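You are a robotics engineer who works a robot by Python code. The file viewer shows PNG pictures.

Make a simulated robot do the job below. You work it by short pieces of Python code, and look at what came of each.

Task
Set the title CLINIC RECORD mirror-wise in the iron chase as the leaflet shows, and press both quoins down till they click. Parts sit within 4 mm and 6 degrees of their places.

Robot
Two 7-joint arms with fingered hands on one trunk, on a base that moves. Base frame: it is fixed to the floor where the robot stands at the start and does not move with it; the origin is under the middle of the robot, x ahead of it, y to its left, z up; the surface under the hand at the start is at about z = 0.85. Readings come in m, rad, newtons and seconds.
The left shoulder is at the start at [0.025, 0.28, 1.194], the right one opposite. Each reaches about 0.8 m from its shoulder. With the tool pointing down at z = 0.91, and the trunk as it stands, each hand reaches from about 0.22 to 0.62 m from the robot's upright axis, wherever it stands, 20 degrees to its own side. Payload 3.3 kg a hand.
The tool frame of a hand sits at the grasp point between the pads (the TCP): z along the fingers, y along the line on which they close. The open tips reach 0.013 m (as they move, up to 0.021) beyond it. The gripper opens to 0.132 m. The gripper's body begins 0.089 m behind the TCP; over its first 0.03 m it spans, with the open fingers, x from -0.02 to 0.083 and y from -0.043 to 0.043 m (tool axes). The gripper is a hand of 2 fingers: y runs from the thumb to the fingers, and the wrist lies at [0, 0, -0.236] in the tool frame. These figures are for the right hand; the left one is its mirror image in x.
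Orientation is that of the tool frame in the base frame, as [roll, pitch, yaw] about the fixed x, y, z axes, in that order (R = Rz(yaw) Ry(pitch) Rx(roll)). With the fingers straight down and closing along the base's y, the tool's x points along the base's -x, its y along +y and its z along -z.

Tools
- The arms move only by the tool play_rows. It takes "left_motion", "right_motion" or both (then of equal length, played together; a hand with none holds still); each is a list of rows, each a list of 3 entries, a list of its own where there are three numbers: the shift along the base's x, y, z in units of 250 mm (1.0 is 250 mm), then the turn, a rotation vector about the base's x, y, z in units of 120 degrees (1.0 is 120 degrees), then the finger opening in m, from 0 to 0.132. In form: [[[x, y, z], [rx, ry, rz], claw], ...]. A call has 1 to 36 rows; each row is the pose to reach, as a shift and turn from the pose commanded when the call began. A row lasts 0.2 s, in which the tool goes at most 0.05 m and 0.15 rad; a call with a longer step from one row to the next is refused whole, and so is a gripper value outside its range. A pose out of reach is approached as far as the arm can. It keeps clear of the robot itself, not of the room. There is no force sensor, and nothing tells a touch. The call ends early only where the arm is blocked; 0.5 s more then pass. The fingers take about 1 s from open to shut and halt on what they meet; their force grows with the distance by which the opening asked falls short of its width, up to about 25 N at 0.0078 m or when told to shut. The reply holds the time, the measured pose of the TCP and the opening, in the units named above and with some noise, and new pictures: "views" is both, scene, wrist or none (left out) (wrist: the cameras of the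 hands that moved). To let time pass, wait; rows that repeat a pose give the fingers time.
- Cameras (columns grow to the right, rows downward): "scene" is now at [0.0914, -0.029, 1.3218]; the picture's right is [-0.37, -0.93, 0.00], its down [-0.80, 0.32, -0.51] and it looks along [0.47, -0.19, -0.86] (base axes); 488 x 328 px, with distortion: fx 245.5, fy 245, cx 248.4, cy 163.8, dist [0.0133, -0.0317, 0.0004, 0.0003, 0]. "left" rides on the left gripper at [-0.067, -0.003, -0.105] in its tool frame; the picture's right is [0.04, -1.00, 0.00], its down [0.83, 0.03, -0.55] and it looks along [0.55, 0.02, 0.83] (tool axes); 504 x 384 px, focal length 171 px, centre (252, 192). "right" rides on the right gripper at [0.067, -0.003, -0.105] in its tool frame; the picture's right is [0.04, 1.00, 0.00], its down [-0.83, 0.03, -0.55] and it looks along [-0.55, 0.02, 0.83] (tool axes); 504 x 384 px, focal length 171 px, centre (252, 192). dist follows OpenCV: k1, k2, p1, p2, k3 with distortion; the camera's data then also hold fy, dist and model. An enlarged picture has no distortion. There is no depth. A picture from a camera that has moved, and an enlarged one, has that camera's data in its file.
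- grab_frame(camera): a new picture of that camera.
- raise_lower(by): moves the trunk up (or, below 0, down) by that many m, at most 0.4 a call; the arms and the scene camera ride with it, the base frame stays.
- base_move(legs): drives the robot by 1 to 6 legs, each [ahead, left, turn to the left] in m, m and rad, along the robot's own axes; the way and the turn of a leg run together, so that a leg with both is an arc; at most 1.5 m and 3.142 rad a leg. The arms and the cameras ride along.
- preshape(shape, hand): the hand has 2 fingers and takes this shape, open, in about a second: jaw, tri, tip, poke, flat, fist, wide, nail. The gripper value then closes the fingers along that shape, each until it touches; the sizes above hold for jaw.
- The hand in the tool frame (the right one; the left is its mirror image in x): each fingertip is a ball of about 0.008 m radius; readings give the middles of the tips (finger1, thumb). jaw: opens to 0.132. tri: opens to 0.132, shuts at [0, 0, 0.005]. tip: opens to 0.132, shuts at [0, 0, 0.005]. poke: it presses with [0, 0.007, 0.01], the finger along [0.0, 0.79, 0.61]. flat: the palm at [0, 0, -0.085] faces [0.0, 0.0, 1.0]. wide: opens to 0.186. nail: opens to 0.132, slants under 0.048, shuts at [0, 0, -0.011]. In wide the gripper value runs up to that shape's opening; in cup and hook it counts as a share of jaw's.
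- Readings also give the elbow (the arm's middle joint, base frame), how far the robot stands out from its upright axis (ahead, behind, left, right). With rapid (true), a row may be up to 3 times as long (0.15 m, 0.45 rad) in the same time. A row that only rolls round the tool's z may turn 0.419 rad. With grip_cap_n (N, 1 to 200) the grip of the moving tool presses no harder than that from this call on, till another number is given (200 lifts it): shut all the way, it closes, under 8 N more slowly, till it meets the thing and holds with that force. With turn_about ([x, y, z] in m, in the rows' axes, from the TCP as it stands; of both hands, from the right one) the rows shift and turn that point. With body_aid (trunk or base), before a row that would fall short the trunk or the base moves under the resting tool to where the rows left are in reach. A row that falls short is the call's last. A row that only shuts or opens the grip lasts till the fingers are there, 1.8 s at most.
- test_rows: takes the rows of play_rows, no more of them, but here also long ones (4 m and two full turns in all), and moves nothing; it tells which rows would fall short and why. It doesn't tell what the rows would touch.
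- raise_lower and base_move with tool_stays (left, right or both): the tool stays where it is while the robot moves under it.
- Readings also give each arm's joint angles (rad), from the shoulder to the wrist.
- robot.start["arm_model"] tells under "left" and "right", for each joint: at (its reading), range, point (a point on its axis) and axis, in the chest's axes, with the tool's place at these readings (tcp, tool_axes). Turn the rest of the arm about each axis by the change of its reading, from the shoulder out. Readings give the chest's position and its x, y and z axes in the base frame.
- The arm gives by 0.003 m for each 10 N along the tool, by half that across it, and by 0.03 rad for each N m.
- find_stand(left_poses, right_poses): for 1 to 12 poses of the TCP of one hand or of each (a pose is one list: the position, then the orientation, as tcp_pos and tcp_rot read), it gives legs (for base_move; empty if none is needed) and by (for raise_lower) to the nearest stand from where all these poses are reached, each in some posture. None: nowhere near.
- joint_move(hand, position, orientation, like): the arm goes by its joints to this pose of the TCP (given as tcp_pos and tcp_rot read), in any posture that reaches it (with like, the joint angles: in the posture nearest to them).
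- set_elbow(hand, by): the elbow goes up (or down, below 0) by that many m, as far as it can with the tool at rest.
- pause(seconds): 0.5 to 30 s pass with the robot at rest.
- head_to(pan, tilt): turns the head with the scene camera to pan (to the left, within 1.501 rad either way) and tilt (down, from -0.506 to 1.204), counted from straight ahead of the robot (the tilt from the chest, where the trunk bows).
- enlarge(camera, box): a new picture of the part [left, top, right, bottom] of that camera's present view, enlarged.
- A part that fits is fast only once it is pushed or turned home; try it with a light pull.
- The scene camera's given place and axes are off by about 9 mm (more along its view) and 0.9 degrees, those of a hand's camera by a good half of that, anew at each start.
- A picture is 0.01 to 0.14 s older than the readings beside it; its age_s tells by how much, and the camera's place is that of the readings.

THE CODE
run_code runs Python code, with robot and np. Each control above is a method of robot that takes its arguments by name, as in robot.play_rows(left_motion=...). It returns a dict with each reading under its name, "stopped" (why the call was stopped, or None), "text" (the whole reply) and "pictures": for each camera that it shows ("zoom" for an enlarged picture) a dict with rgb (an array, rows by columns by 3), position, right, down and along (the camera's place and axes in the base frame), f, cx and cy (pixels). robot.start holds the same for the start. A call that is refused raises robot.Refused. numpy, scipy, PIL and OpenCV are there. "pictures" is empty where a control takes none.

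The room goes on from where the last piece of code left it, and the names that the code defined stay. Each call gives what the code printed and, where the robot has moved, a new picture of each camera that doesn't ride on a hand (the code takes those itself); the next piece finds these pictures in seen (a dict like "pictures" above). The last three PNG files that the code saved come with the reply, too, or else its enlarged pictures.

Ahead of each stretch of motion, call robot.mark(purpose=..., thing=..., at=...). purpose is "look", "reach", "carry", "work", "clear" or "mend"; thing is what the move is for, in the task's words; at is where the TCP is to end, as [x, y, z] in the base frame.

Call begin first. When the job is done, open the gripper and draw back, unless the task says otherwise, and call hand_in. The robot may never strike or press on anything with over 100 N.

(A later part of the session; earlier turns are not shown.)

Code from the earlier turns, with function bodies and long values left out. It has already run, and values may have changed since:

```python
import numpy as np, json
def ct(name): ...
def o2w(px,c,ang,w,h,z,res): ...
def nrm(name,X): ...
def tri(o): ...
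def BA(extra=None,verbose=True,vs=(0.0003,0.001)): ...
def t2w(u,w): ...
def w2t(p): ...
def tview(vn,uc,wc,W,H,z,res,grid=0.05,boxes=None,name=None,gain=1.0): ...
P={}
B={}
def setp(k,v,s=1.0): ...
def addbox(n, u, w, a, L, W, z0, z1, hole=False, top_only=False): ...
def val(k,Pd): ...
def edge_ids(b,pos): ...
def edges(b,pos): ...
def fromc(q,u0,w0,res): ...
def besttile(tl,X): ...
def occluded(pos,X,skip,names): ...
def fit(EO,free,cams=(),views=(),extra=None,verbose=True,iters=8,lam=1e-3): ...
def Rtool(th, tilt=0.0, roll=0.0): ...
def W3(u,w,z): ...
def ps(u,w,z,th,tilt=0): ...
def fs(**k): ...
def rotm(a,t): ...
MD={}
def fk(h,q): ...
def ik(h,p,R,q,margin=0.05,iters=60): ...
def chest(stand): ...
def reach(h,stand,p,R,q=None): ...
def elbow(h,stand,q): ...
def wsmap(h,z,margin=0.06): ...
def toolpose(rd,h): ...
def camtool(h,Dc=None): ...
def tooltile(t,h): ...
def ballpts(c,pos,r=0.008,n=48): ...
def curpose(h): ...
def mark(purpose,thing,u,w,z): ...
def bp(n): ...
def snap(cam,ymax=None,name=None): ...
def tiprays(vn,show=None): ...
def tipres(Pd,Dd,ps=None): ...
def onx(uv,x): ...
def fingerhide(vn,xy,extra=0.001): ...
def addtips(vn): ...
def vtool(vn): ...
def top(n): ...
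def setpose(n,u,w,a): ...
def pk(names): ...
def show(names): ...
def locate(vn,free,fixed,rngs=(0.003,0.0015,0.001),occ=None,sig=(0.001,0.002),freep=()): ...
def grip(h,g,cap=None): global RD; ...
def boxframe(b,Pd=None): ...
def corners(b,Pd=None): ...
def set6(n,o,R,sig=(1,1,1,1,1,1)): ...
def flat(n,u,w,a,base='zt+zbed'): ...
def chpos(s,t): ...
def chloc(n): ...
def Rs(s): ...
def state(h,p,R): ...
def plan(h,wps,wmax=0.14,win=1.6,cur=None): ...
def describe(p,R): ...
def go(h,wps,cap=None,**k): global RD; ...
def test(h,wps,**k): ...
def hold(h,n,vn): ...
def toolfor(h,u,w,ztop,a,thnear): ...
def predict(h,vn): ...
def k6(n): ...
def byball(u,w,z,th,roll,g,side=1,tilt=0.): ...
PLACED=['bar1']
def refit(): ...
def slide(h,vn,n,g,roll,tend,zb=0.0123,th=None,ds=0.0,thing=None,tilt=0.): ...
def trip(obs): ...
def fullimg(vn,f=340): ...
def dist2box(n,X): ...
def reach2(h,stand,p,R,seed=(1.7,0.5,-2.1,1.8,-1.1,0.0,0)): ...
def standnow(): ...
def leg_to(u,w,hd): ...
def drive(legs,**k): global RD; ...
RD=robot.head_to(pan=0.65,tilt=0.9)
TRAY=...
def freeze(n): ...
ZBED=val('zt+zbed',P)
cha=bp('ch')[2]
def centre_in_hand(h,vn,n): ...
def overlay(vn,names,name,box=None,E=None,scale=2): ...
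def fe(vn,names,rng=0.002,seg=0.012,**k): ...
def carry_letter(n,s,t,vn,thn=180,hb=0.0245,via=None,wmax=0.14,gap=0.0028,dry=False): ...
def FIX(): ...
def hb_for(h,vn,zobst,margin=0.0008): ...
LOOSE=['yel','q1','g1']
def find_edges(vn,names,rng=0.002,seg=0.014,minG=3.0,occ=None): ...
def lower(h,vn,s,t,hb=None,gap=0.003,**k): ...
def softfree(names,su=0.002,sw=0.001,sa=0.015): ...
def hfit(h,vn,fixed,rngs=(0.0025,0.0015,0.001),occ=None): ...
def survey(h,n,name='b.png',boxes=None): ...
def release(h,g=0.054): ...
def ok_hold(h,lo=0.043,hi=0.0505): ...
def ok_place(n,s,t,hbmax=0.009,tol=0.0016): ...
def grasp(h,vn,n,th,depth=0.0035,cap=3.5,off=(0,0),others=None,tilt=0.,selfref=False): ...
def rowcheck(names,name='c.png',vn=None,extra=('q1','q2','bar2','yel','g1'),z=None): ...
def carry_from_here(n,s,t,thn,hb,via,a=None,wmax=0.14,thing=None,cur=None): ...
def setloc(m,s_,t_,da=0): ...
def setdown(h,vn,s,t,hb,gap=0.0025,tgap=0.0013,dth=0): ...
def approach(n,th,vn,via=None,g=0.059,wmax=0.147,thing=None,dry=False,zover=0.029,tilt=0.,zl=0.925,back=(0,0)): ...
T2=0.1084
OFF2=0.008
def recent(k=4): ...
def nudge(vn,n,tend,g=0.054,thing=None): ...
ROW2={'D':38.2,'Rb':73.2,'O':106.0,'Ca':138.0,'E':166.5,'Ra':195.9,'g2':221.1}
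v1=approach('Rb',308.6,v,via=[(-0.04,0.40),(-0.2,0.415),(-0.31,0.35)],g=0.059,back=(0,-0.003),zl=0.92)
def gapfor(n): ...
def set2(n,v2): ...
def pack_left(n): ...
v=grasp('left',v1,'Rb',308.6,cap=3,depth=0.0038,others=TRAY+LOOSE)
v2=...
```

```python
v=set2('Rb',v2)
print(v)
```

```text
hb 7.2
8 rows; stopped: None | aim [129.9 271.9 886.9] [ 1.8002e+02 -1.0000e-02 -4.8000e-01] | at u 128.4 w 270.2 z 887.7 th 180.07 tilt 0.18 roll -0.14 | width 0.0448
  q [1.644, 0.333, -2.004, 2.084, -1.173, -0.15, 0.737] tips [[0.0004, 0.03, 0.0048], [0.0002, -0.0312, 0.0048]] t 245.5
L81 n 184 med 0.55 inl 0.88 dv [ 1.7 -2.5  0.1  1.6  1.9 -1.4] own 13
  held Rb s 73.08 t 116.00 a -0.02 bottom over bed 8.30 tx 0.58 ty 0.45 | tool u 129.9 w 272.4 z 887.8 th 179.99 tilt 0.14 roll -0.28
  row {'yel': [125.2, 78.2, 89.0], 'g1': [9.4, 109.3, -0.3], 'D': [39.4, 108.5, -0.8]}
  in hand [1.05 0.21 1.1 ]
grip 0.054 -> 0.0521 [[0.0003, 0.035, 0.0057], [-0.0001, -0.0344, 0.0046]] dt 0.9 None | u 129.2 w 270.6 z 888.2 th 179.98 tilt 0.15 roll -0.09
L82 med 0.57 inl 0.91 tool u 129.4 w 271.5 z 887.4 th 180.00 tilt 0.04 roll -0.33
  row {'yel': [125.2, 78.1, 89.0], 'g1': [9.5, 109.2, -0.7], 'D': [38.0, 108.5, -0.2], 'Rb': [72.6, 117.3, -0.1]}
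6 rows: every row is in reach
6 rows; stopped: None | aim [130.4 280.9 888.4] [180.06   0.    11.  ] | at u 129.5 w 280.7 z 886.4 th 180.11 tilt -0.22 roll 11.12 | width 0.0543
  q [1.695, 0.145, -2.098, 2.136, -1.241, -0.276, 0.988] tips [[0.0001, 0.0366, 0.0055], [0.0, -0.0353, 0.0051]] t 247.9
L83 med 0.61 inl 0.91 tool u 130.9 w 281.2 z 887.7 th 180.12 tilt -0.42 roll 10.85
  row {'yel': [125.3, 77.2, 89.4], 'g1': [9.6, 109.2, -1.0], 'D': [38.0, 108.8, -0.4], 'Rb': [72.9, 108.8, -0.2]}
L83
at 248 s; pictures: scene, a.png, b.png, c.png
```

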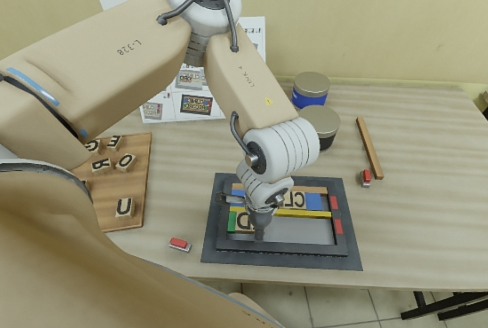

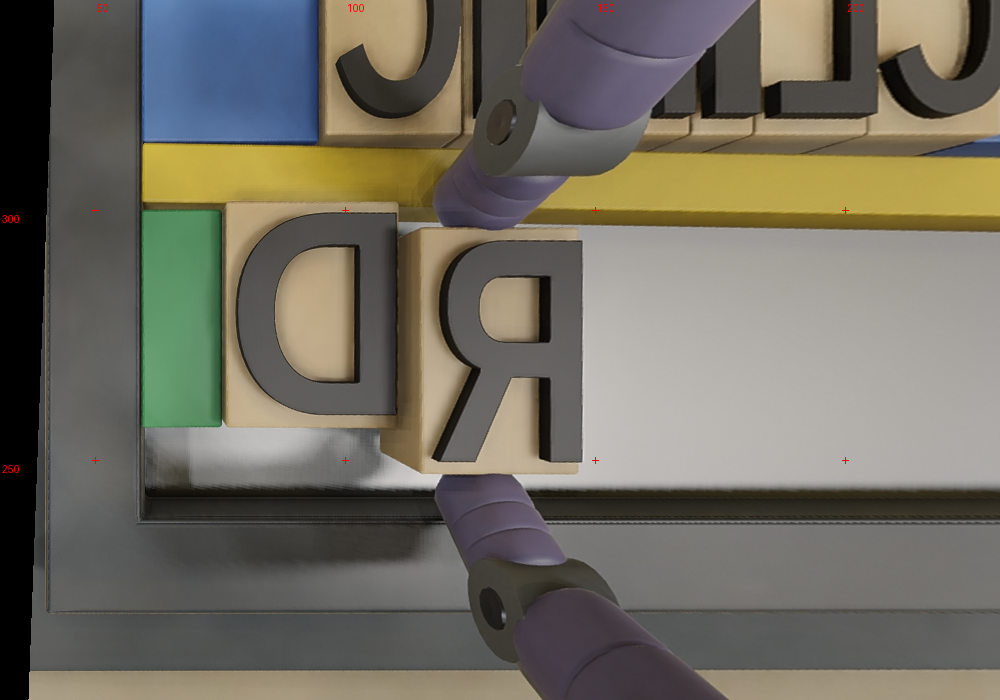

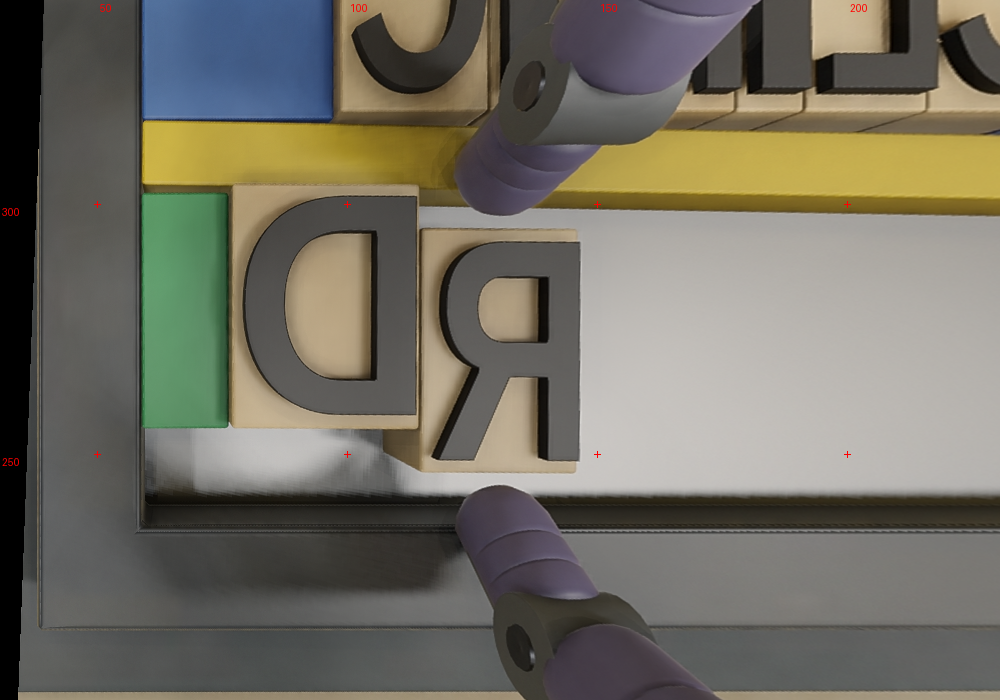

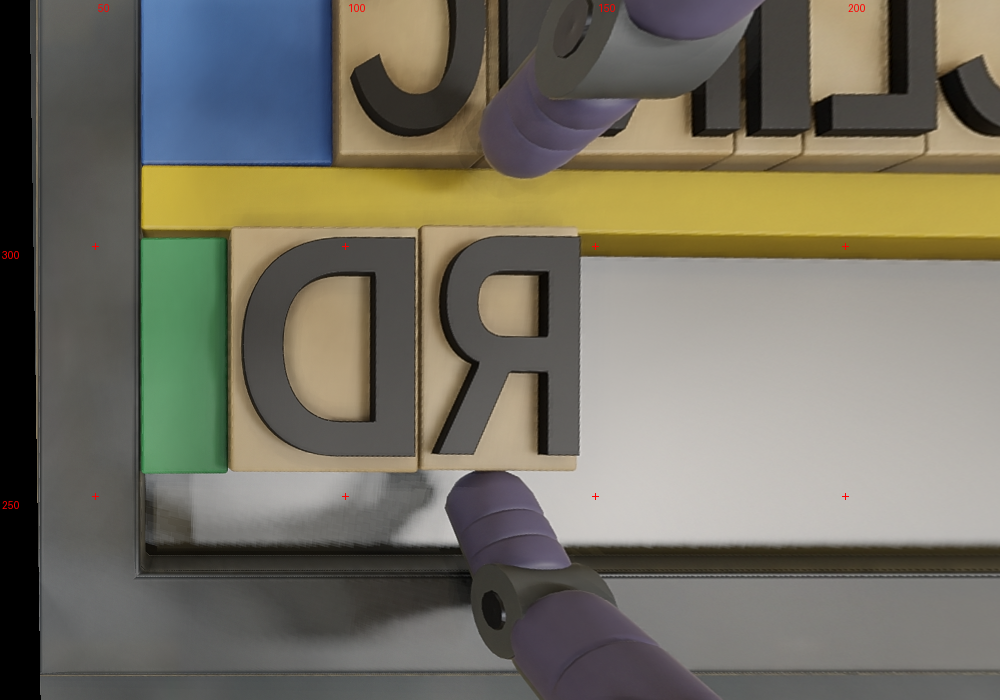

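```python
import inspect
for n in B:
    try: print(n,np.round(bp(n),4),round(top(n),4),B[n])
    except Exception as e: print(n,e)
```

```text
Ca [ -0.4362   0.481  -92.4439] 0.875 {'u': 'Ca.u', 'w': 'Ca.w', 'a': 'Ca.a', 'L': 'LL', 'W': 'WC', 'z0': 'zt+ztray', 'z1': 'zt+ztray+hL', 'hole': False, 'top_only': False}
G [-0.3745  0.497  12.8696] 0.875 {'u': 'G.u', 'w': 'G.w', 'a': 'G.a', 'L': 'LL', 'W': 'WG', 'z0': 'zt+ztray', 'z1': 'zt+ztray+hL', 'hole': False, 'top_only': False}
E [-0.3145  0.5197 -0.6914] 0.875 {'u': 'E.u', 'w': 'E.w', 'a': 'E.a', 'L': 'LL', 'W': 'WE', 'z0': 'zt+ztray', 'z1': 'zt+ztray+hL', 'hole': False, 'top_only': False}
D [ 0.0959  0.2794 -0.332 ] 0.8784 {'u': 'D.u', 'w': 'D.w', 'a': 'D.a', 'L': 'LL', 'W': 'WD', 'z0': 'zt+zbed', 'z1': 'zt+zbed+hL', 'hole': False, 'top_only': False}
F [-0.42    0.4164 12.366 ] 0.875 {'u': 'F.u', 'w': 'F.w', 'a': 'F.a', 'L': 'LL', 'W': 'WF', 'z0': 'zt+ztray', 'z1': 'zt+ztray+hL', 'hole': False, 'top_only': False}
Ia [0.1859 0.3435 0.0647] 0.8784 {'u': 'Ia.u', 'w': 'Ia.w', 'a': 'Ia.a', 'L': 'LL', 'W': 'WI', 'z0': 'zt+zbed', 'z1': 'zt+zbed+hL', 'hole': False, 'top_only': False}
Ra [ -0.3164   0.4288 -61.6384] 0.875 {'u': 'Ra.u', 'w': 'Ra.w', 'a': 'Ra.a', 'L': 'LL', 'W': 'WR', 'z0': 'zt+ztray', 'z1': 'zt+ztray+hL', 'hole': False, 'top_only': False}
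O [ -0.2519   0.4466 -15.2145] 0.875 {'u': 'O.u', 'w': 'O.w', 'a': 'O.a', 'L': 'LL', 'W': 'WO', 'z0': 'zt+ztray', 'z1': 'zt+ztray+hL', 'hole': False, 'top_only': False}
Cb [   0.2324    0.3435 -179.9353] 0.8784 {'u': 'Cb.u', 'w': 'Cb.w', 'a': 'Cb.a', 'L': 'LL', 'W': 'WC', 'z0': 'zt+zbed', 'z1': 'zt+zbed+hL', 'hole': False, 'top_only': False}
P [-0.341   0.3486 12.8781] 0.875 {'u': 'P.u', 'w': 'P.w', 'a': 'P.a', 'L': 'LL', 'W': 'WP', 'z0': 'zt+ztray', 'z1': 'zt+ztray+hL', 'hole': False, 'top_only': False}
L [   0.2052    0.3435 -179.9353] 0.8784 {'u': 'L.u', 'w': 'L.w', 'a': 'L.a', 'L': 'LL', 'W': 'WL', 'z0': 'zt+zbed', 'z1': 'zt+zbed+hL', 'hole': False, 'top_only': False}
N [1.606000e-01 3.434000e-01 1.800647e+02] 0.8784 {'u': 'N.u', 'w': 'N.w', 'a': 'N.a', 'L': 'LL', 'W': 'WN', 'z0': 'zt+zbed', 'z1': 'zt+zbed+hL', 'hole': False, 'top_only': False}
Ib [0.1361 0.3434 0.0647] 0.8784 {'u': 'Ib.u', 'w': 'Ib.w', 'a': 'Ib.a', 'L': 'LL', 'W': 'WI', 'z0': 'zt+zbed', 'z1': 'zt+zbed+hL', 'hole': False, 'top_only': False}
Rb [ 1.30800e-01  2.79400e-01 -1.80101e+02] 0.8784 {'u': 'Rb.u', 'w': 'Rb.w', 'a': 'Rb.a', 'L': 'LL', 'W': 'WR', 'z0': 'zt+zbed', 'z1': 'zt+zbed+hL', 'hole': False, 'top_only': False}
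Cc [0.1136 0.3434 0.0647] 0.8784 {'u': 'Cc.u', 'w': 'Cc.w', 'a': 'Cc.a', 'L': 'LL', 'W': 'WC', 'z0': 'zt+zbed', 'z1': 'zt+zbed+hL', 'hole': False, 'top_only': False}
U [-0.2032  0.3018 12.9688] 0.875 {'u': 'U.u', 'w': 'U.w', 'a': 'U.a', 'L': 'LL', 'W': 'WU', 'z0': 'zt+ztray', 'z1': 'zt+ztray+hL', 'hole': False, 'top_only': False}
g1 [ 0.0674  0.2789 -0.8985] 0.8729 {'u': 'g1.u', 'w': 'g1.w', 'a': 'g1.a', 'L': 'LS', 'W': 'Wg', 'z0': 'zt+zbed', 'z1': 'zt+zbed+hF', 'hole': False, 'top_only': False}
bl1 [0.0785 0.3435 0.0647] 0.8729 {'u': 'bl1.u', 'w': 'bl1.w', 'a': 'bl1.a', 'L': 'LS', 'W': 'Wbl', 'z0': 'zt+zbed', 'z1': 'zt+zbed+hF', 'hole': False, 'top_only': False}
yel [ 0.1831  0.3111 89.5003] 0.8729 {'u': 'yel.u', 'w': 'yel.w', 'a': 'yel.a', 'L': 'Lbar', 'W': 'Wy', 'z0': 'zt+zbed', 'z1': 'zt+zbed+hF', 'hole': False, 'top_only': False}
bar1 [ 0.1831  0.3783 90.0615] 0.8729 {'u': 'bar1.u', 'w': 'bar1.w', 'a': 'bar1.a', 'L': 'Lbar', 'W': 'Wbar', 'z0': 'zt+zbed', 'z1': 'zt+zbed+hF', 'hole': False, 'top_only': False}
bar2 [0.4661 0.5615 0.1161] 0.8655 {'u': 'bar2.u', 'w': 'bar2.w', 'a': 'bar2.a', 'L': 'Lbar', 'W': 'Wbar', 'z0': 'zt', 'z1': 'zt+hF', 'hole': False, 'top_only': False}
bl2 [0.2678 0.3437 0.0647] 0.8729 {'u': 'bl2.u', 'w': 'bl2.w', 'a': 'bl2.a', 'L': 'LS', 'W': 'Wbl', 'z0': 'zt+zbed', 'z1': 'zt+zbed+hF', 'hole': False, 'top_only': False}
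g2 [ -0.3966   0.852  -67.5756] 0.8655 {'u': 'g2.u', 'w': 'g2.w', 'a': 'g2.a', 'L': 'LS', 'W': 'Wg', 'z0': 'zt', 'z1': 'zt+hF', 'hole': False, 'top_only': False}
q1 [-4.690000e-02  2.186000e-01 -1.032025e+02] 0.8658 {'u': 'q1.u', 'w': 'q1.w', 'a': 'q1.a', 'L': 'LQ', 'W': 'WQ', 'z0': 'zt', 'z1': 'zt+hQ', 'hole': False, 'top_only': False}
q2 [ 0.4238  0.4307 -7.8179] 0.8658 {'u': 'q2.u', 'w': 'q2.w', 'a': 'q2.a', 'L': 'LQ', 'W': 'WQ', 'z0': 'zt', 'z1': 'zt+hQ', 'hole': False, 'top_only': False}
ch [0.1835 0.3107 0.0647] 0.8725 {'u': 'ch.u', 'w': 'ch.w', 'a': 'ch.a', 'L': 'chH', 'W': 'chW', 'z0': 'zt+zbed', 'z1': 'zt+zch', 'hole': True, 'top_only': False}
mat [0.1835 0.3108 0.0754] 0.852 {'u': 'mat.u', 'w': 'mat.w', 'a': 'mat.a', 'L': 'matH', 'W': 'matW', 'z0': 'zt', 'z1': 'zt+zmat', 'hole': False, 'top_only': True}
bar1b [-0.0624  0.4301 -0.9349] 0.8655 {'u': 'bar1b.u', 'w': 'bar1b.w', 'a': 'bar1b.a', 'L': 'Lbar', 'W': 'Wbar', 'z0': 'zt', 'z1': 'zt+hF', 'hole': False, 'top_only': False}
bar1c [-0.0631  0.4303 -0.9672] 0.8655 {'u': 'bar1c.u', 'w': 'bar1c.w', 'a': 'bar1c.a', 'L': 'Lbar', 'W': 'Wbar', 'z0': 'zt', 'z1': 'zt+hF', 'hole': False, 'top_only': False}
bar1o [-0.024   0.3852  0.2037] 0.8655 {'u': 'bar1o.u', 'w': 'bar1o.w', 'a': 'bar1o.a', 'L': 'Lbar', 'W': 'Wbar', 'z0': 'zt', 'z1': 'zt+hF', 'hole': False, 'top_only': False}
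bl1o [ 0.0808  0.5117 18.3862] 0.8655 {'u': 'bl1o.u', 'w': 'bl1o.w', 'a': 'bl1o.a', 'L': 'LS', 'W': 'Wbl', 'z0': 'zt', 'z1': 'zt+hF', 'hole': False, 'top_only': False}
Cc_o31 [ -0.2815   0.2979 -22.1053] 0.875 {'u': 'Cc_o31.u', 'w': 'Cc_o31.w', 'a': 'Cc_o31.a', 'L': 'LL', 'W': 'WC', 'z0': 'zt+ztray', 'z1': 'zt+ztray+hL', 'hole': False, 'top_only': False}
Ib_o32 [-0.4021  0.2563 16.0369] 0.875 {'u': 'Ib_o32.u', 'w': 'Ib_o32.w', 'a': 'Ib_o32.a', 'L': 'LL', 'W': 'WI', 'z0': 'zt+ztray', 'z1': 'zt+ztray+hL', 'hole': False, 'top_only': False}
N_o33 [ -0.2314   0.3795 -63.5453] 0.875 {'u': 'N_o33.u', 'w': 'N_o33.w', 'a': 'N_o33.a', 'L': 'LL', 'W': 'WN', 'z0': 'zt+ztray', 'z1': 'zt+ztray+hL', 'hole': False, 'top_only': False}
Ia_o34 [-0.3789  0.4158  0.5818] 0.875 {'u': 'Ia_o34.u', 'w': 'Ia_o34.w', 'a': 'Ia_o34.a', 'L': 'LL', 'W': 'WI', 'z0': 'zt+ztray', 'z1': 'zt+ztray+hL', 'hole': False, 'top_only': False}
L_o35 [-0.2919  0.3635  5.039 ] 0.875 {'u': 'L_o35.u', 'w': 'L_o35.w', 'a': 'L_o35.a', 'L': 'LL', 'W': 'WL', 'z0': 'zt+ztray', 'z1': 'zt+ztray+hL', 'hole': False, 'top_only': False}
Cb_o36 [-0.4133  0.3389  7.646 ] 0.875 {'u': 'Cb_o36.u', 'w': 'Cb_o36.w', 'a': 'Cb_o36.a', 'L': 'LL', 'W': 'WC', 'z0': 'zt+ztray', 'z1': 'zt+ztray+hL', 'hole': False, 'top_only': False}
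bl2_o37 [-0.4055  0.6997 43.8383] 0.8655 {'u': 'bl2_o37.u', 'w': 'bl2_o37.w', 'a': 'bl2_o37.a', 'L': 'LS', 'W': 'Wbl', 'z0': 'zt', 'z1': 'zt+hF', 'hole': False, 'top_only': False}
yel_o38 [-0.109   0.4216  0.2568] 0.8655 {'u': 'yel_o38.u', 'w': 'yel_o38.w', 'a': 'yel_o38.a', 'L': 'Lbar', 'W': 'Wy', 'z0': 'zt', 'z1': 'zt+hF', 'hole': False, 'top_only': False}
g1_o39 [-3.69000e-02  5.81200e-01 -9.58581e+01] 0.8655 {'u': 'g1_o39.u', 'w': 'g1_o39.w', 'a': 'g1_o39.a', 'L': 'LS', 'W': 'Wg', 'z0': 'zt', 'z1': 'zt+hF', 'hole': False, 'top_only': False}
D_o40 [ -0.2542   0.5247 -73.5418] 0.875 {'u': 'D_o40.u', 'w': 'D_o40.w', 'a': 'D_o40.a', 'L': 'LL', 'W': 'WD', 'z0': 'zt+ztray', 'z1': 'zt+ztray+hL', 'hole': False, 'top_only': False}
Rb_o41 [ -0.3494   0.2661 -51.7916] 0.875 {'u': 'Rb_o41.u', 'w': 'Rb_o41.w', 'a': 'Rb_o41.a', 'L': 'LL', 'W': 'WR', 'z0': 'zt+ztray', 'z1': 'zt+ztray+hL', 'hole': False, 'top_only': False}
at 248 s; pictures: none, as the robot has not moved
```

```python
v1=approach('O',165,v,via=[(-0.04,0.40),(-0.17,0.435)],g=0.058,back=(0,-0.003))
```

```text
17 rows: every row is in reach
17 rows; stopped: None | aim [-251.9  446.6  904. ] [164.79   0.     0.  ] | at u -252.9 w 446.5 z 904.2 th 164.72 tilt 0.45 roll 0.19 | width 0.0568
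  q [1.939, 1.672, -2.14, 1.731, -1.36, -0.061, -1.173] tips [[-0.0004, 0.0366, 0.0062], [-0.0001, -0.0363, 0.0051]] t 252.4
L84 n 58 med 0.59 inl 0.97 dv [ 0.  -0.9 -0.3  1.2  0.6  1.1] {'Ca': 0, 'G': 0, 'E': 10, 'F': 0, 'Ra': 14, 'P': 16, 'U': 0, 'q1': 0, 'O': 16}
  tool u -252.2 w 446.8 z 903.9 th 164.78 tilt 0.42 roll 0.12
L84 n 57 med 0.52 inl 1.0 dv [-0.  -0.8 -0.2  0.1  0.6  0.6] {'O': 16, 'Ca': 0, 'G': 0, 'E': 11, 'F': 0, 'Ra': 14, 'P': 16, 'U': 0, 'q1': 0}
  O [-251.71, 446.43, -15.45]
  tool u -252.2 w 446.7 z 904.0 th 164.75 tilt 0.47 roll 0.16
at 252 s; pictures: scene, b.png
```

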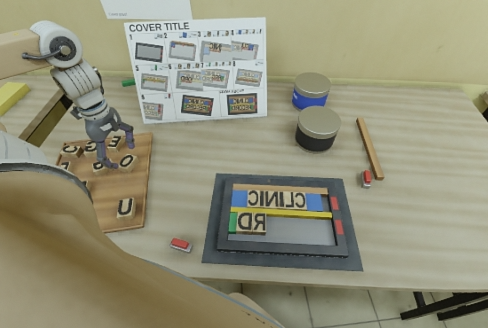

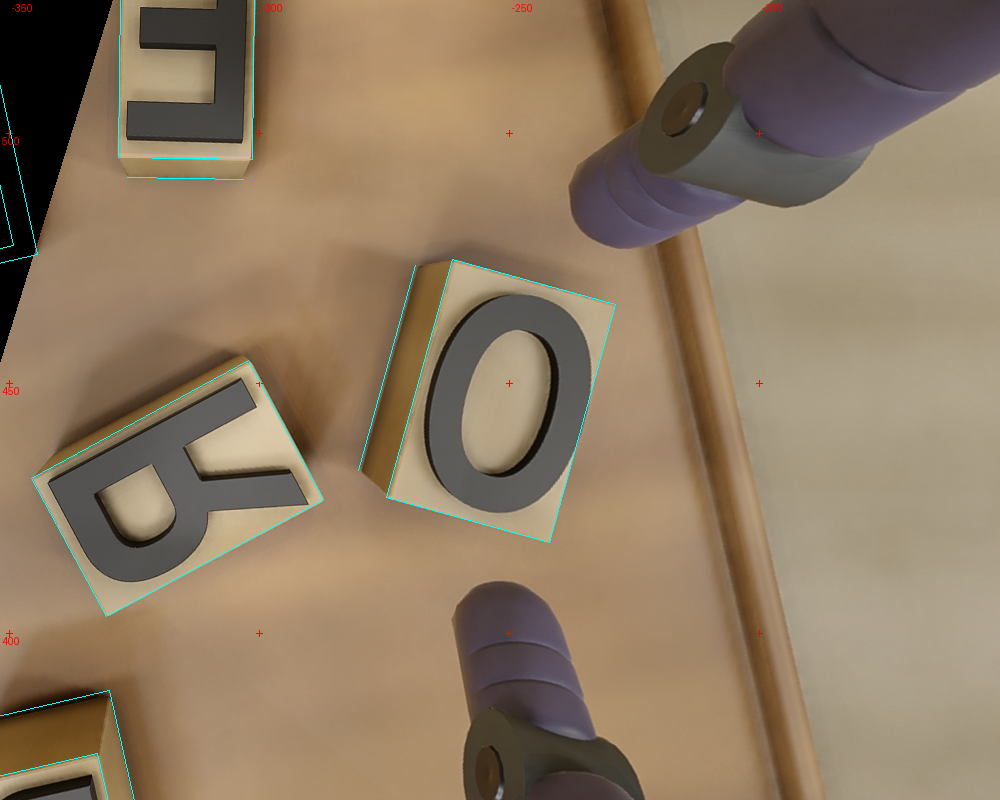

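```python
n='O'
v=grasp('left',v1,n,165,cap=3,depth=0.0038,others=TRAY+LOOSE)
if ok_hold('left'):
    v2=carry_letter(n,ROW2[n]/1000,T2+OFF2,v,via=[(-0.16,0.435),(-0.02,0.39)],hb=0.029,wmax=0.147,gap=gapfor(n))
```

```text
6 rows; stopped: None | aim [-251.7  446.4  876.2] [164.55   0.     0.  ] | at u -253.4 w 445.9 z 874.8 th 164.72 tilt -0.21 roll 0.16 | width 0.0568
  q [1.864, 1.634, -2.217, 1.71, -1.208, -0.072, -1.166] tips [[-0.0004, 0.0366, 0.0062], [-0.0001, -0.0363, 0.0051]] t 253.8
grip 0.0 -> 0.046 [[0.0003, 0.0309, 0.0049], [0.0, -0.0322, 0.0054]] dt 1.1 None | u -253.3 w 445.7 z 875.0 th 164.72 tilt -0.20 roll 0.19
L85 n 33 med 0.63 inl 0.97 dv [-0.2 -0.8  0.4 -2.2 -1.4  1.2] {'Ca': 0, 'G': 0, 'E': 8, 'F': 0, 'Ra': 14, 'P': 10, 'U': 0, 'q1': 0}
  tool u -252.3 w 446.1 z 875.4 th 164.79 tilt -0.16 roll 0.34
L85 n 47 med 0.53 inl 0.98 dv [-0.2 -0.8  0.5 -2.4 -1.5  1.2] {'O': 14, 'Ca': 0, 'G': 0, 'E': 8, 'F': 0, 'Ra': 14, 'P': 10, 'U': 0, 'q1': 0}
  O [-251.71, 446.51, -15.16]
  tool u -252.3 w 446.1 z 875.5 th 164.79 tilt -0.15 roll 0.34
  in hand [ 0.5  -0.53  0.46]
17 rows: every row is in reach
17 rows; stopped: None | aim [166.4 271.3 907.8] [ 1.8001e+02 -1.5000e-01  3.4000e-01] | at u 165.1 w 270.4 z 907.9 th 179.62 tilt 0.08 roll 0.44 | width 0.0455
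  q [1.7, 0.232, -1.957, 1.983, -1.199, -0.044, 0.744] tips [[0.0003, 0.0309, 0.0049], [0.0001, -0.0302, 0.0055]] t 259.5
L86 n 211 med 0.58 inl 0.85 dv [-0.3 -2.4  1.2  4.  -2.5 -1.8] own 22
  held O s 110.19 t 116.97 a -0.69 bottom over bed 29.43 tx 0.09 ty 0.01 | tool u 166.9 w 271.1 z 908.8 th 179.52 tilt -0.18 roll 0.47
  row {'yel': [125.1, 77.4, 89.4], 'g1': [9.6, 109.3, -1.0], 'D': [38.2, 108.7, -0.4], 'Rb': [73.2, 108.6, -0.3]}
  in hand [ 1.13 -0.14  1.  ]
at 260 s; pictures: scene, a.png, b.png
```

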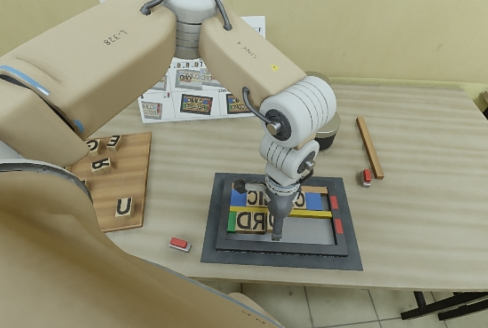

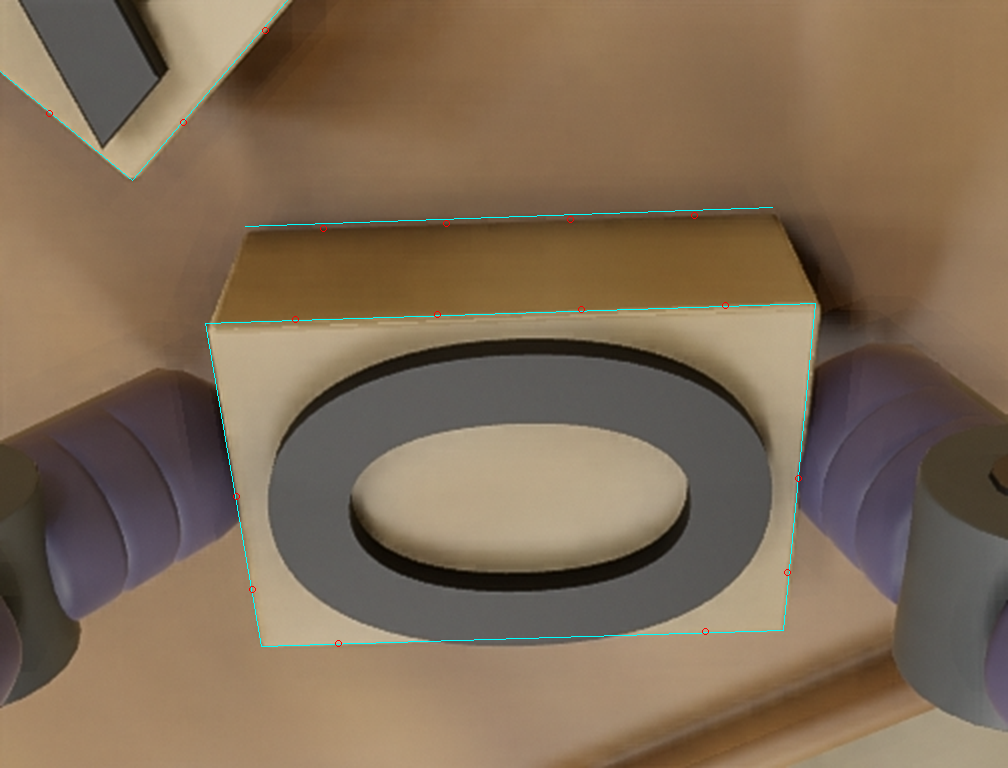

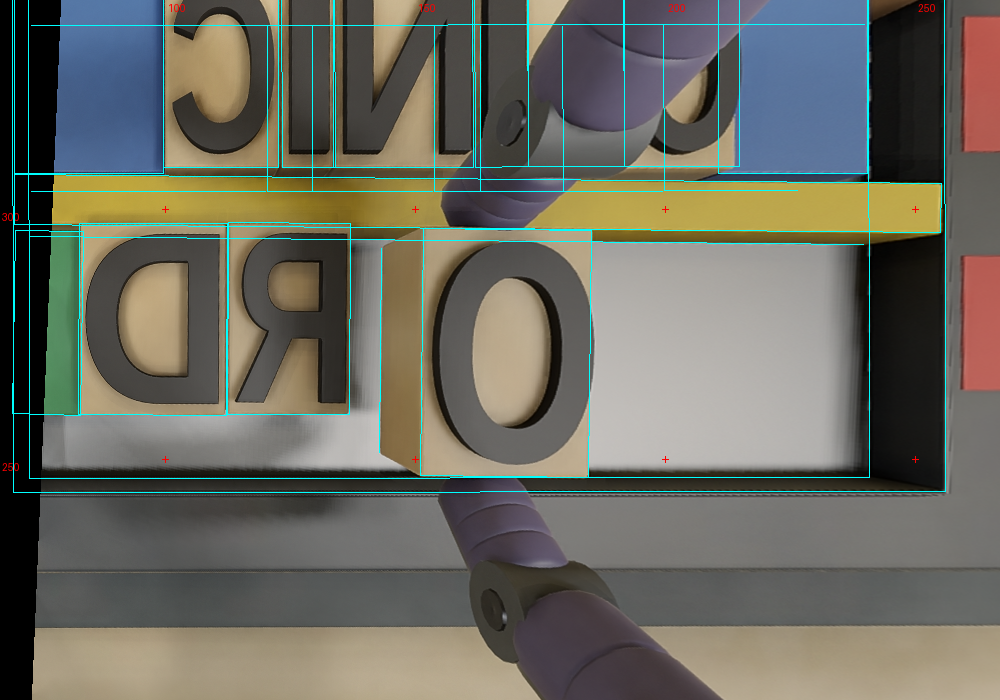

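```python
v=set2('O',v2)
```

```text
hb 7.0
7 rows; stopped: None | aim [162.8 271.7 886.3] [ 1.8021e+02 -1.8000e-01  4.7000e-01] | at u 162.0 w 271.2 z 887.0 th 180.54 tilt -0.12 roll 0.55 | width 0.0455
  q [1.646, 0.23, -1.986, 1.953, -1.178, -0.096, 0.731] tips [[0.0003, 0.0309, 0.0049], [0.0, -0.031, 0.0044]] t 261.2
L87 n 173 med 0.5 inl 0.86 dv [ 0.5 -2.1  0.1  3.   2.3 -0.8] own 17
  held O s 106.54 t 116.09 a 0.34 bottom over bed 7.99 tx 0.21 ty 0.16 | tool u 163.5 w 272.1 z 887.1 th 180.50 tilt -0.22 roll 0.36
  row {'yel': [125.0, 77.5, 89.4], 'g1': [9.6, 109.3, -1.0], 'D': [38.4, 108.5, -0.4], 'Rb': [72.9, 108.8, -0.3]}
  in hand [ 0.9  -0.05  0.68]
grip 0.054 -> 0.052 [[-0.0002, 0.0347, 0.0064], [-0.0006, -0.0339, 0.0042]] dt 1.0 None | u 161.5 w 271.0 z 886.8 th 180.53 tilt -0.17 roll 0.50
L88 med 0.68 inl 0.8 tool u 163.0 w 271.7 z 887.2 th 180.55 tilt -0.43 roll 0.58
  row {'yel': [125.2, 77.3, 89.5], 'g1': [9.6, 109.3, -1.0], 'D': [38.2, 108.8, -0.2], 'Rb': [72.9, 108.8, -0.3], 'O': [105.8, 116.6, -0.6]}
6 rows: every row is in reach
6 rows; stopped: None | aim [163.7 280.9 888.4] [180.06   0.    11.  ] | at u 161.9 w 280.0 z 886.8 th 179.78 tilt 0.20 roll 10.44 | width 0.0542
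  q [1.66, 0.106, -2.044, 2.0, -1.253, -0.236, 0.901] tips [[-0.0002, 0.0347, 0.0064], [-0.0005, -0.0346, 0.0052]] t 263.7
L89 med 0.64 inl 0.8 tool u 163.5 w 281.0 z 886.7 th 179.73 tilt 0.13 roll 10.41
  row {'yel': [125.1, 77.0, 89.5], 'g1': [9.6, 109.3, -1.0], 'D': [38.4, 108.6, -0.3], 'Rb': [72.8, 108.9, -0.3], 'O': [105.6, 109.0, -0.2]}
at 264 s; pictures: scene, a.png, b.png, c.png
```

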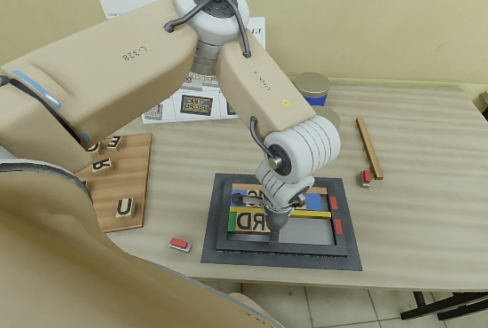

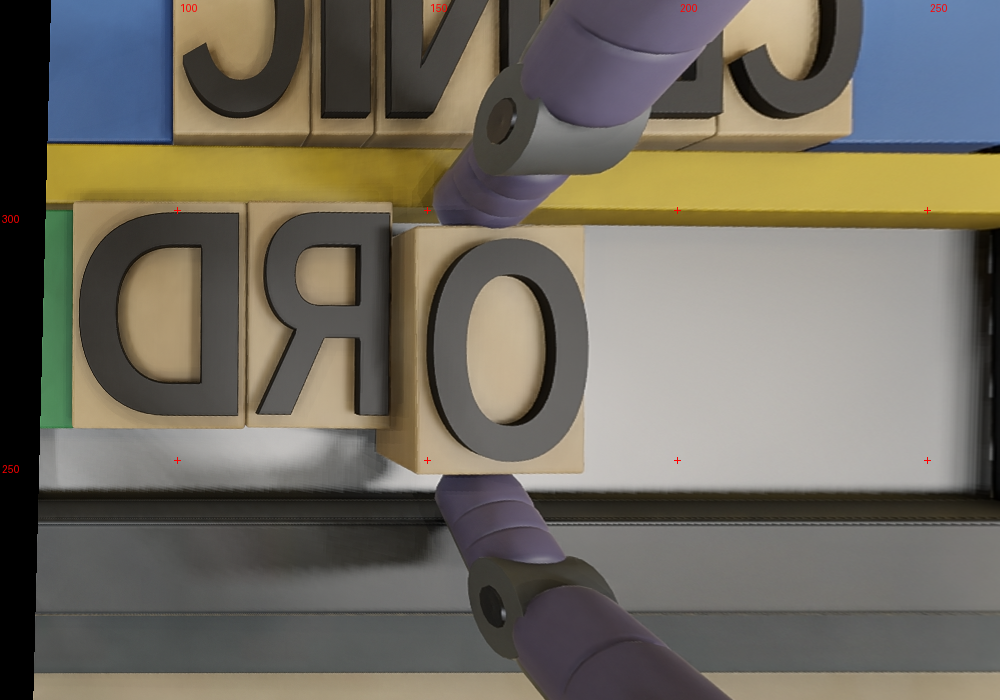

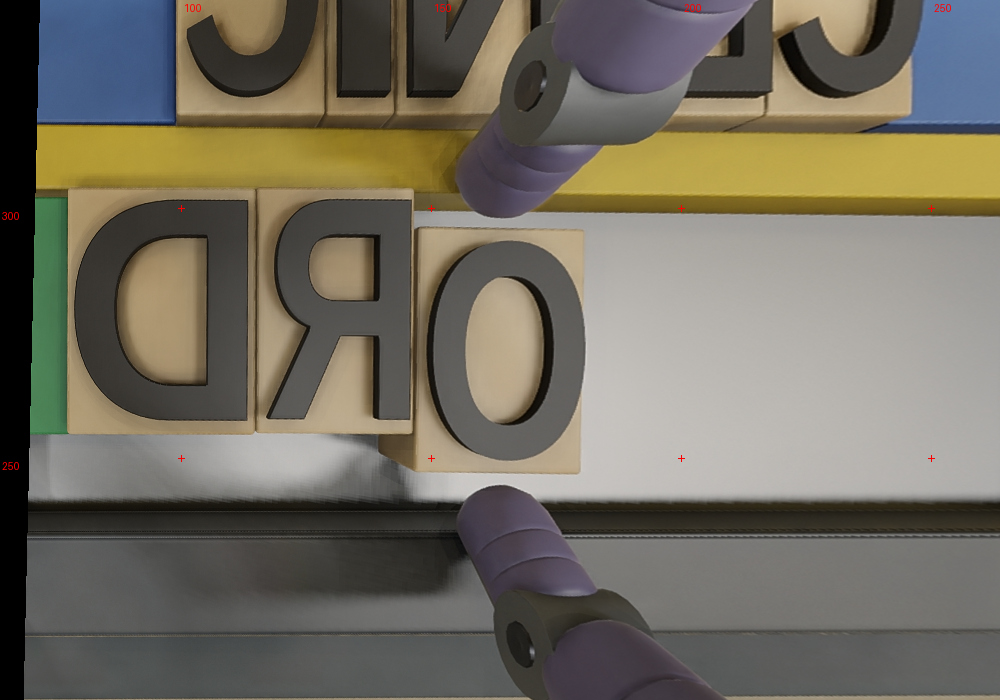

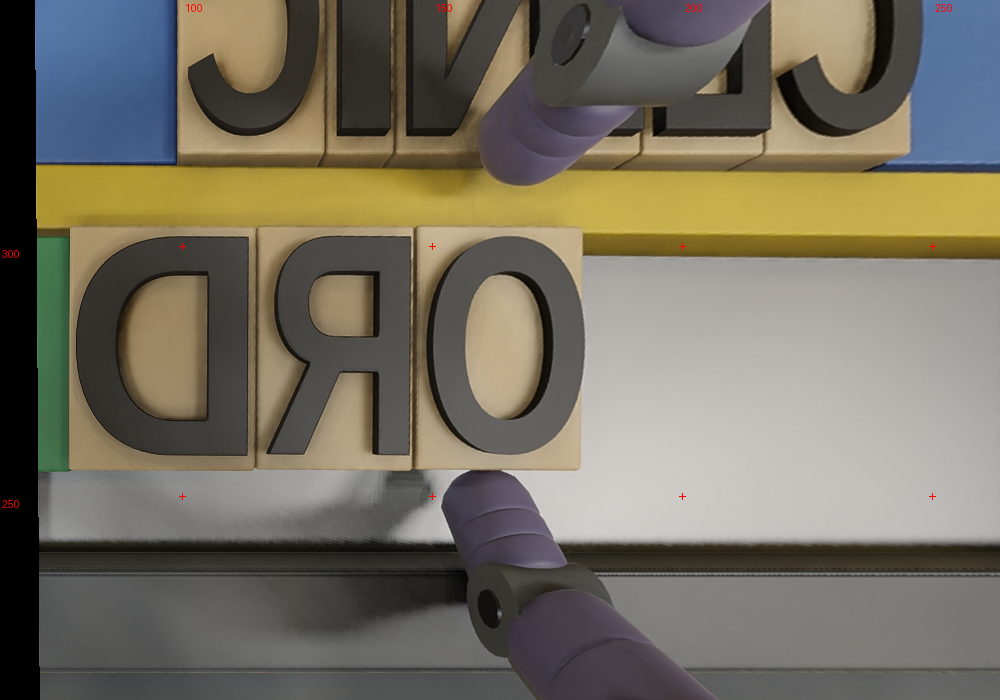

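```python
r_=approach('Ca',87.7,v,via=[(-0.04,0.40),(-0.25,0.45)],g=0.056,back=(0,-0.003),dry=True)
u,w,a=bp('Ca')
for z in (0.92,0.904,0.876):
    q,e=reach2('left',(*standnow(),0.08),W3(u,w,z),Rtool(np.radians(87.6)),seed=(1.9,1.7,-2.15,1.7,-1.3,-0.06,-1.2)); print(z,np.round(q,2),e)
print(MD['left']['rg'])
# gap between Ca head face and G
def c2(n): return np.array([w2t(p) for p in corners(B[n])])
print(np.round(c2('Ca')*1000,1)); print(np.round(c2('G')*1000,1)); print(np.round(c2('F')*1000,1))
```

```text
22 rows: left hand would fall short: row 20 (row 20: joint 7 at its end (1 is at the shoulder); short by 0.019 m and 0.052 rad; another posture of the arm reaches the last pose; with body_aid the robot looks for a place from which the rows are in reach)
0.92 [ 1.78  1.56 -2.14  0.72 -1.32  0.28  2.9 ] 0.0
0.904 [ 1.76  1.55 -2.25  0.75 -1.21  0.37  2.97] 0.0
0.876 [ 1.71  1.51 -2.43  0.8  -0.99  0.5   3.14] 0.0
[[-1.15192  2.96706]
 [-0.40143  2.56563]
 [-2.56563  2.56563]
 [ 0.03491  2.51327]
 [-1.46608  1.46608]
 [-2.00713  2.00713]
 [-3.00197  3.00197]]
[[-410.9  494.7]
 [-412.1  465.1]
 [-461.5  467.2]
 [-460.2  496.8]
 [-410.9  494.7]
 [-412.1  465.1]
 [-461.5  467.2]
 [-460.2  496.8]]
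[[-399.8  516.5]
 [-360.2  525.6]
 [-349.2  477.4]
 [-388.8  468.4]
 [-399.8  516.5]
 [-360.2  525.6]
 [-349.2  477.4]
 [-388.8  468.4]]
[[-436.4  438.2]
 [-414.3  443. ]
 [-403.7  394.7]
 [-425.8  389.9]
 [-436.4  438.2]
 [-414.3  443. ]
 [-403.7  394.7]
 [-425.8  389.9]]
at 264 s; pictures: scene
```

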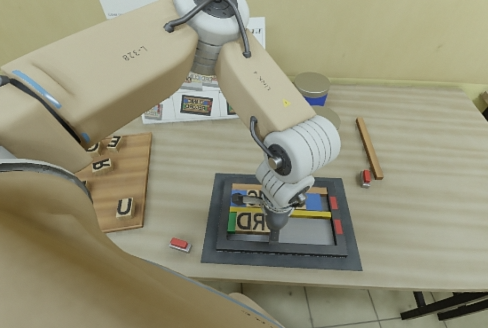

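```python
print(standnow())
for st_ in [(0.103,-0.062,-34.4),(0.04,-0.062,-34.4),(0.02,-0.062,-34.4),(0.0,-0.062,-34.4),(0.02,-0.05,-38),(0.0,-0.05,-40)]:
    out=[]
    for nm,(u,w,z,th,seed) in dict(Ca=(-0.436,0.481,0.876,87.6,(1.9,1.7,-2.15,1.5,-1.3,-0.06,-1.2)),Ra=(-0.316,0.429,0.876,298.4,(1.9,1.7,-2.15,1.7,-1.3,-0.06,-1.2)),E=(-0.3145,0.52,0.876,179,(1.9,1.7,-2.15,1.7,-1.3,-0.06,-1.2)),pR=(0.254,0.272,0.886,180,(1.65,0.2,-2,1.9,-1.2,-0.1,0.7)),pg=(0.279,0.272,0.886,180,(1.65,0.2,-2,1.9,-1.2,-0.1,0.7))).items():
        q,e=reach2('left',(*st_,0.08),W3(u,w,z),Rtool(np.radians(th)),seed=seed); out.append((nm,np.round(q,2).tolist(),round(float(e),3)))
    print(st_); [print('   ',o) for o in out]
print(RD['text'][-900:])
```

```text
(np.float64(0.10241577353752775), np.float64(-0.06242154540469045), np.float64(-34.39899088285704))
(0.103, -0.062, -34.4)
    ('Ca', [1.72, 1.51, -2.44, 0.8, -0.99, 0.5, 3.14], 0.0)
    ('Ra', [1.88, 1.8, -2.16, 1.6, -1.25, -0.07, 0.9], 0.0)
    ('E', [1.77, 1.42, -2.3, 1.12, -1.06, 0.26, -1.23], 0.0)
    ('pR', [1.62, -0.03, -1.97, 1.48, -1.17, 0.05, 0.55], 0.0)
    ('pg', [1.61, -0.12, -1.99, 1.33, -1.17, 0.11, 0.49], 0.0)
(0.04, -0.062, -34.4)
    ('Ca', [1.83, 1.61, -2.28, 1.12, -1.13, 0.19, -3.02], 0.0)
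    ('Ra', [1.87, 1.69, -2.21, 1.77, -1.21, -0.11, 1.17], 0.0)
    ('E', [1.81, 1.36, -2.31, 1.31, -1.06, 0.17, -1.01], 0.0)
    ('pR', [1.59, -0.27, -2.03, 1.04, -1.17, 0.22, 0.39], 0.0)
    ('pg', [1.49, -0.35, -1.85, 0.74, -1.32, 0.1, 0.15], 0.006)
(0.02, -0.062, -34.4)
    ('Ca', [1.84, 1.61, -2.26, 1.21, -1.15, 0.14, -2.95], 0.0)
    ('Ra', [1.87, 1.64, -2.23, 1.82, -1.2, -0.11, 1.26], 0.0)
    ('E', [1.82, 1.33, -2.33, 1.35, -1.05, 0.16, -0.94], 0.0)
    ('pR', [1.49, -0.35, -1.86, 0.75, -1.32, 0.11, 0.16], 0.002)
    ('pg', [1.49, -0.35, -1.84, 0.74, -1.29, 0.09, 0.15], 0.02)
(0.0, -0.062, -34.4)
    ('Ca', [1.85, 1.6, -2.26, 1.29, -1.15, 0.11, -2.87], 0.0)
    ('Ra', [1.87, 1.59, -2.25, 1.85, -1.18, -0.12, 1.34], 0.0)
    ('E', [1.82, 1.29, -2.34, 1.39, -1.04, 0.16, -0.87], 0.0)
    ('pR', [1.49, -0.35, -1.84, 0.74, -1.3, 0.09, 0.15], 0.016)
    ('pg', [1.48, -0.35, -1.83, 0.74, -1.26, 0.08, 0.15], 0.034)
(0.02, -0.05, -38)
    ('Ca', [1.88, 1.8, -2.17, 1.28, -1.24, 0.03, -3.01], 0.0)
    ('Ra', [1.88, 1.82, -2.18, 1.9, -1.27, -0.17, 1.23], 0.0)
    ('E', [1.85, 1.52, -2.26, 1.46, -1.13, 0.06, -0.97], 0.0)
    ('pR', [1.59, -0.27, -2.03, 1.04, -1.17, 0.22, 0.45], 0.0)
    ('pg', [1.49, -0.35, -1.88, 0.74, -1.3, 0.13, 0.22], 0.005)
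(0.0, -0.05, -40)
    ('Ca', [1.89, 1.87, -2.14, 1.37, -1.27, -0.02, -2.97], 0.0)
    ('Ra', [1.88, 1.85, -2.18, 1.95, -1.28, -0.2, 1.3], 0.0)
    ('E', [1.86, 1.56, -2.25, 1.53, -1.15, 0.02, -0.92], 0.0)
    ('pR', [1.59, -0.3, -2.06, 0.93, -1.16, 0.28, 0.42], 0.0)
    ('pg', [1.52, -0.35, -1.96, 0.74, -1.24, 0.21, 0.27], 0.011)
-2.96, -0.005, -1.992]
left_width: 0.0542
left_shape: jaw
left_fingertips: [[-0.0002, 0.0347, 0.0064], [-0.0005, -0.0346, 0.0052]]
left_joint angles: [1.66, 0.106, -2.044, 2.0, -1.253, -0.236, 0.901]
left_elbow: [0.3102, -0.1874, 1.2808]
right_tcp_pos: [-0.2234, -0.4968, 1.0182]
right_tcp_rot: [3.137, 0.003, 3.099]
right_width: 0.0533
right_shape: jaw
right_fingertips: [[0.0004, 0.0351, 0.0049], [-0.0003, -0.0352, 0.0048]]
right_joint angles: [2.18, 0.935, -2.096, 2.283, -1.321, 0.243, 0.309]
right_elbow: [-0.4264, -0.4914, 1.3652]
left joints allow a turn about the tool's z of: [4.014, -2.094]
trunk travel left (down, up): [-0.549, 0.212]
robot x, y, heading: [-0.0988, -0.068, -1.021]
stands out: [0.376, 0.311, 0.354, 0.572]
chest position: [-0.0978, -0.0733, 1.269]
chest axes: [[0.5233, -0.852, -0.0137], [0.8521, 0.5233, 0.0013], [0.006, -0.0123, 0.9999]]
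head pan, tilt: [0.649, 0.902]
at 264 s; pictures: none, as the robot has not moved
```

```python
import io,contextlib
def tst(h,wps,cur,wmax=0.147):
    rows,s=plan(h,wps,cur=cur,wmax=wmax)
    if len(rows)>36:
        idx=np.linspace(0,len(rows)-1,36).round().astype(int); rows=[rows[i] for i in idx]
    r=robot.test_rows(**{h+'_motion':rows}); return len(rows),r['text'].split('\n'+h+' fingertips')[0][:230]
cur=vtool(v); st=state('left',*cur); u,w,a=bp('Ca')
for th in (87.6,95,447.6):
  for tl in (-20,-10,0,10,20):
    wps=[dict(z=0.91,roll=6),dict(u=-0.04,w=0.40,z=0.925,th=st[3]+(th-st[3])*0.35,roll=0,tilt=tl*.35),dict(u=-0.25,w=0.45,th=st[3]+(th-st[3])*0.7,tilt=tl*.7),dict(u=u,w=w,z=0.912,th=th,tilt=tl),dict(z=0.876,v=0.02)]
    print(th,tl,'wrist',np.round(w2t(W3(u,w,0.876)-0.236*Rtool(np.radians(th),np.radians(tl))[:,2]),3),tst('left',wps,cur))
```

```text
87.6 -20 wrist [-0.44  0.4 ] (21, 'every row is in reach')
87.6 -10 wrist [-0.438  0.44 ] (21, 'every row is in reach')
87.6 0 wrist [-0.436  0.481] (21, 'left hand would fall short: row 18 (row 18: joint 7 at its end (1 is at the shoulder); short by 0.03 m and 0.07 rad; another posture of the arm reaches the last pose; with body_aid the robot looks for a place from which the rows a')
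87.6 10 wrist [-0.434  0.522] (21, 'left hand would fall short: row 19, 20, 21 (row 19: joint 1 at its end (1 is at the shoulder); short by 0.004 m and 0.0 rad; another posture of the arm reaches the last pose; with body_aid the robot looks for a place from which th')
87.6 20 wrist [-0.433  0.562] (21, 'left hand would fall short: row 17, 18, 19, 20, 21 (row 17: joint 3, 7 at its end (1 is at the shoulder); short by 0.04 m and 0.105 rad; the last pose is in reach with the trunk moved by -0.05 m; with body_aid the robot looks for ')
95 -20 wrist [-0.429  0.401] (21, 'every row is in reach')
95 -10 wrist [-0.433  0.44 ] (21, 'every row is in reach')
95 0 wrist [-0.436  0.481] (21, 'left hand would fall short: row 18 (row 18: joint 7 at its end (1 is at the shoulder); short by 0.009 m and 0.017 rad; another posture of the arm reaches the last pose; with body_aid the robot looks for a place from which the rows')
95 10 wrist [-0.44   0.522] (21, 'left hand would fall short: row 19, 20, 21 (row 19: joint 1 at its end (1 is at the shoulder); short by 0.005 m and 0.0 rad; another posture of the arm reaches the last pose; with body_aid the robot looks for a place from which th')
95 20 wrist [-0.443  0.561] (21, 'left hand would fall short: row 16, 17, 18, 19, 20, 21 (row 16: joint 3, 5, 7 at its end (1 is at the shoulder); short by 0.004 m and 0.017 rad; the last pose is in reach with the trunk moved by -0.1 m; with body_aid the robot loo')
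447.6 -20 wrist [-0.44  0.4 ] (36, 'every row is in reach')
447.6 -10 wrist [-0.438  0.44 ] (36, 'every row is in reach')
447.6 0 wrist [-0.436  0.481] (36, 'every row is in reach')
447.6 10 wrist [-0.434  0.522] (36, 'left hand would fall short: row 24, 25, 26, 27, 28, 29, 34, 35, 36 (row 24: joint 3, 5 at its end (1 is at the shoulder); short by 0.014 m and 0.105 rad; another posture of the arm reaches the last pose; with body_aid the robot lo')
447.6 20 wrist [-0.433  0.562] (36, 'left hand would fall short: row 32, 33, 34, 35, 36 (row 32: joint 3 at its end (1 is at the shoulder); short by 0.021 m and 0.157 rad; the last pose is in reach with the trunk moved by -0.05 m; with body_aid the robot looks for a ')
at 264 s; pictures: scene
```

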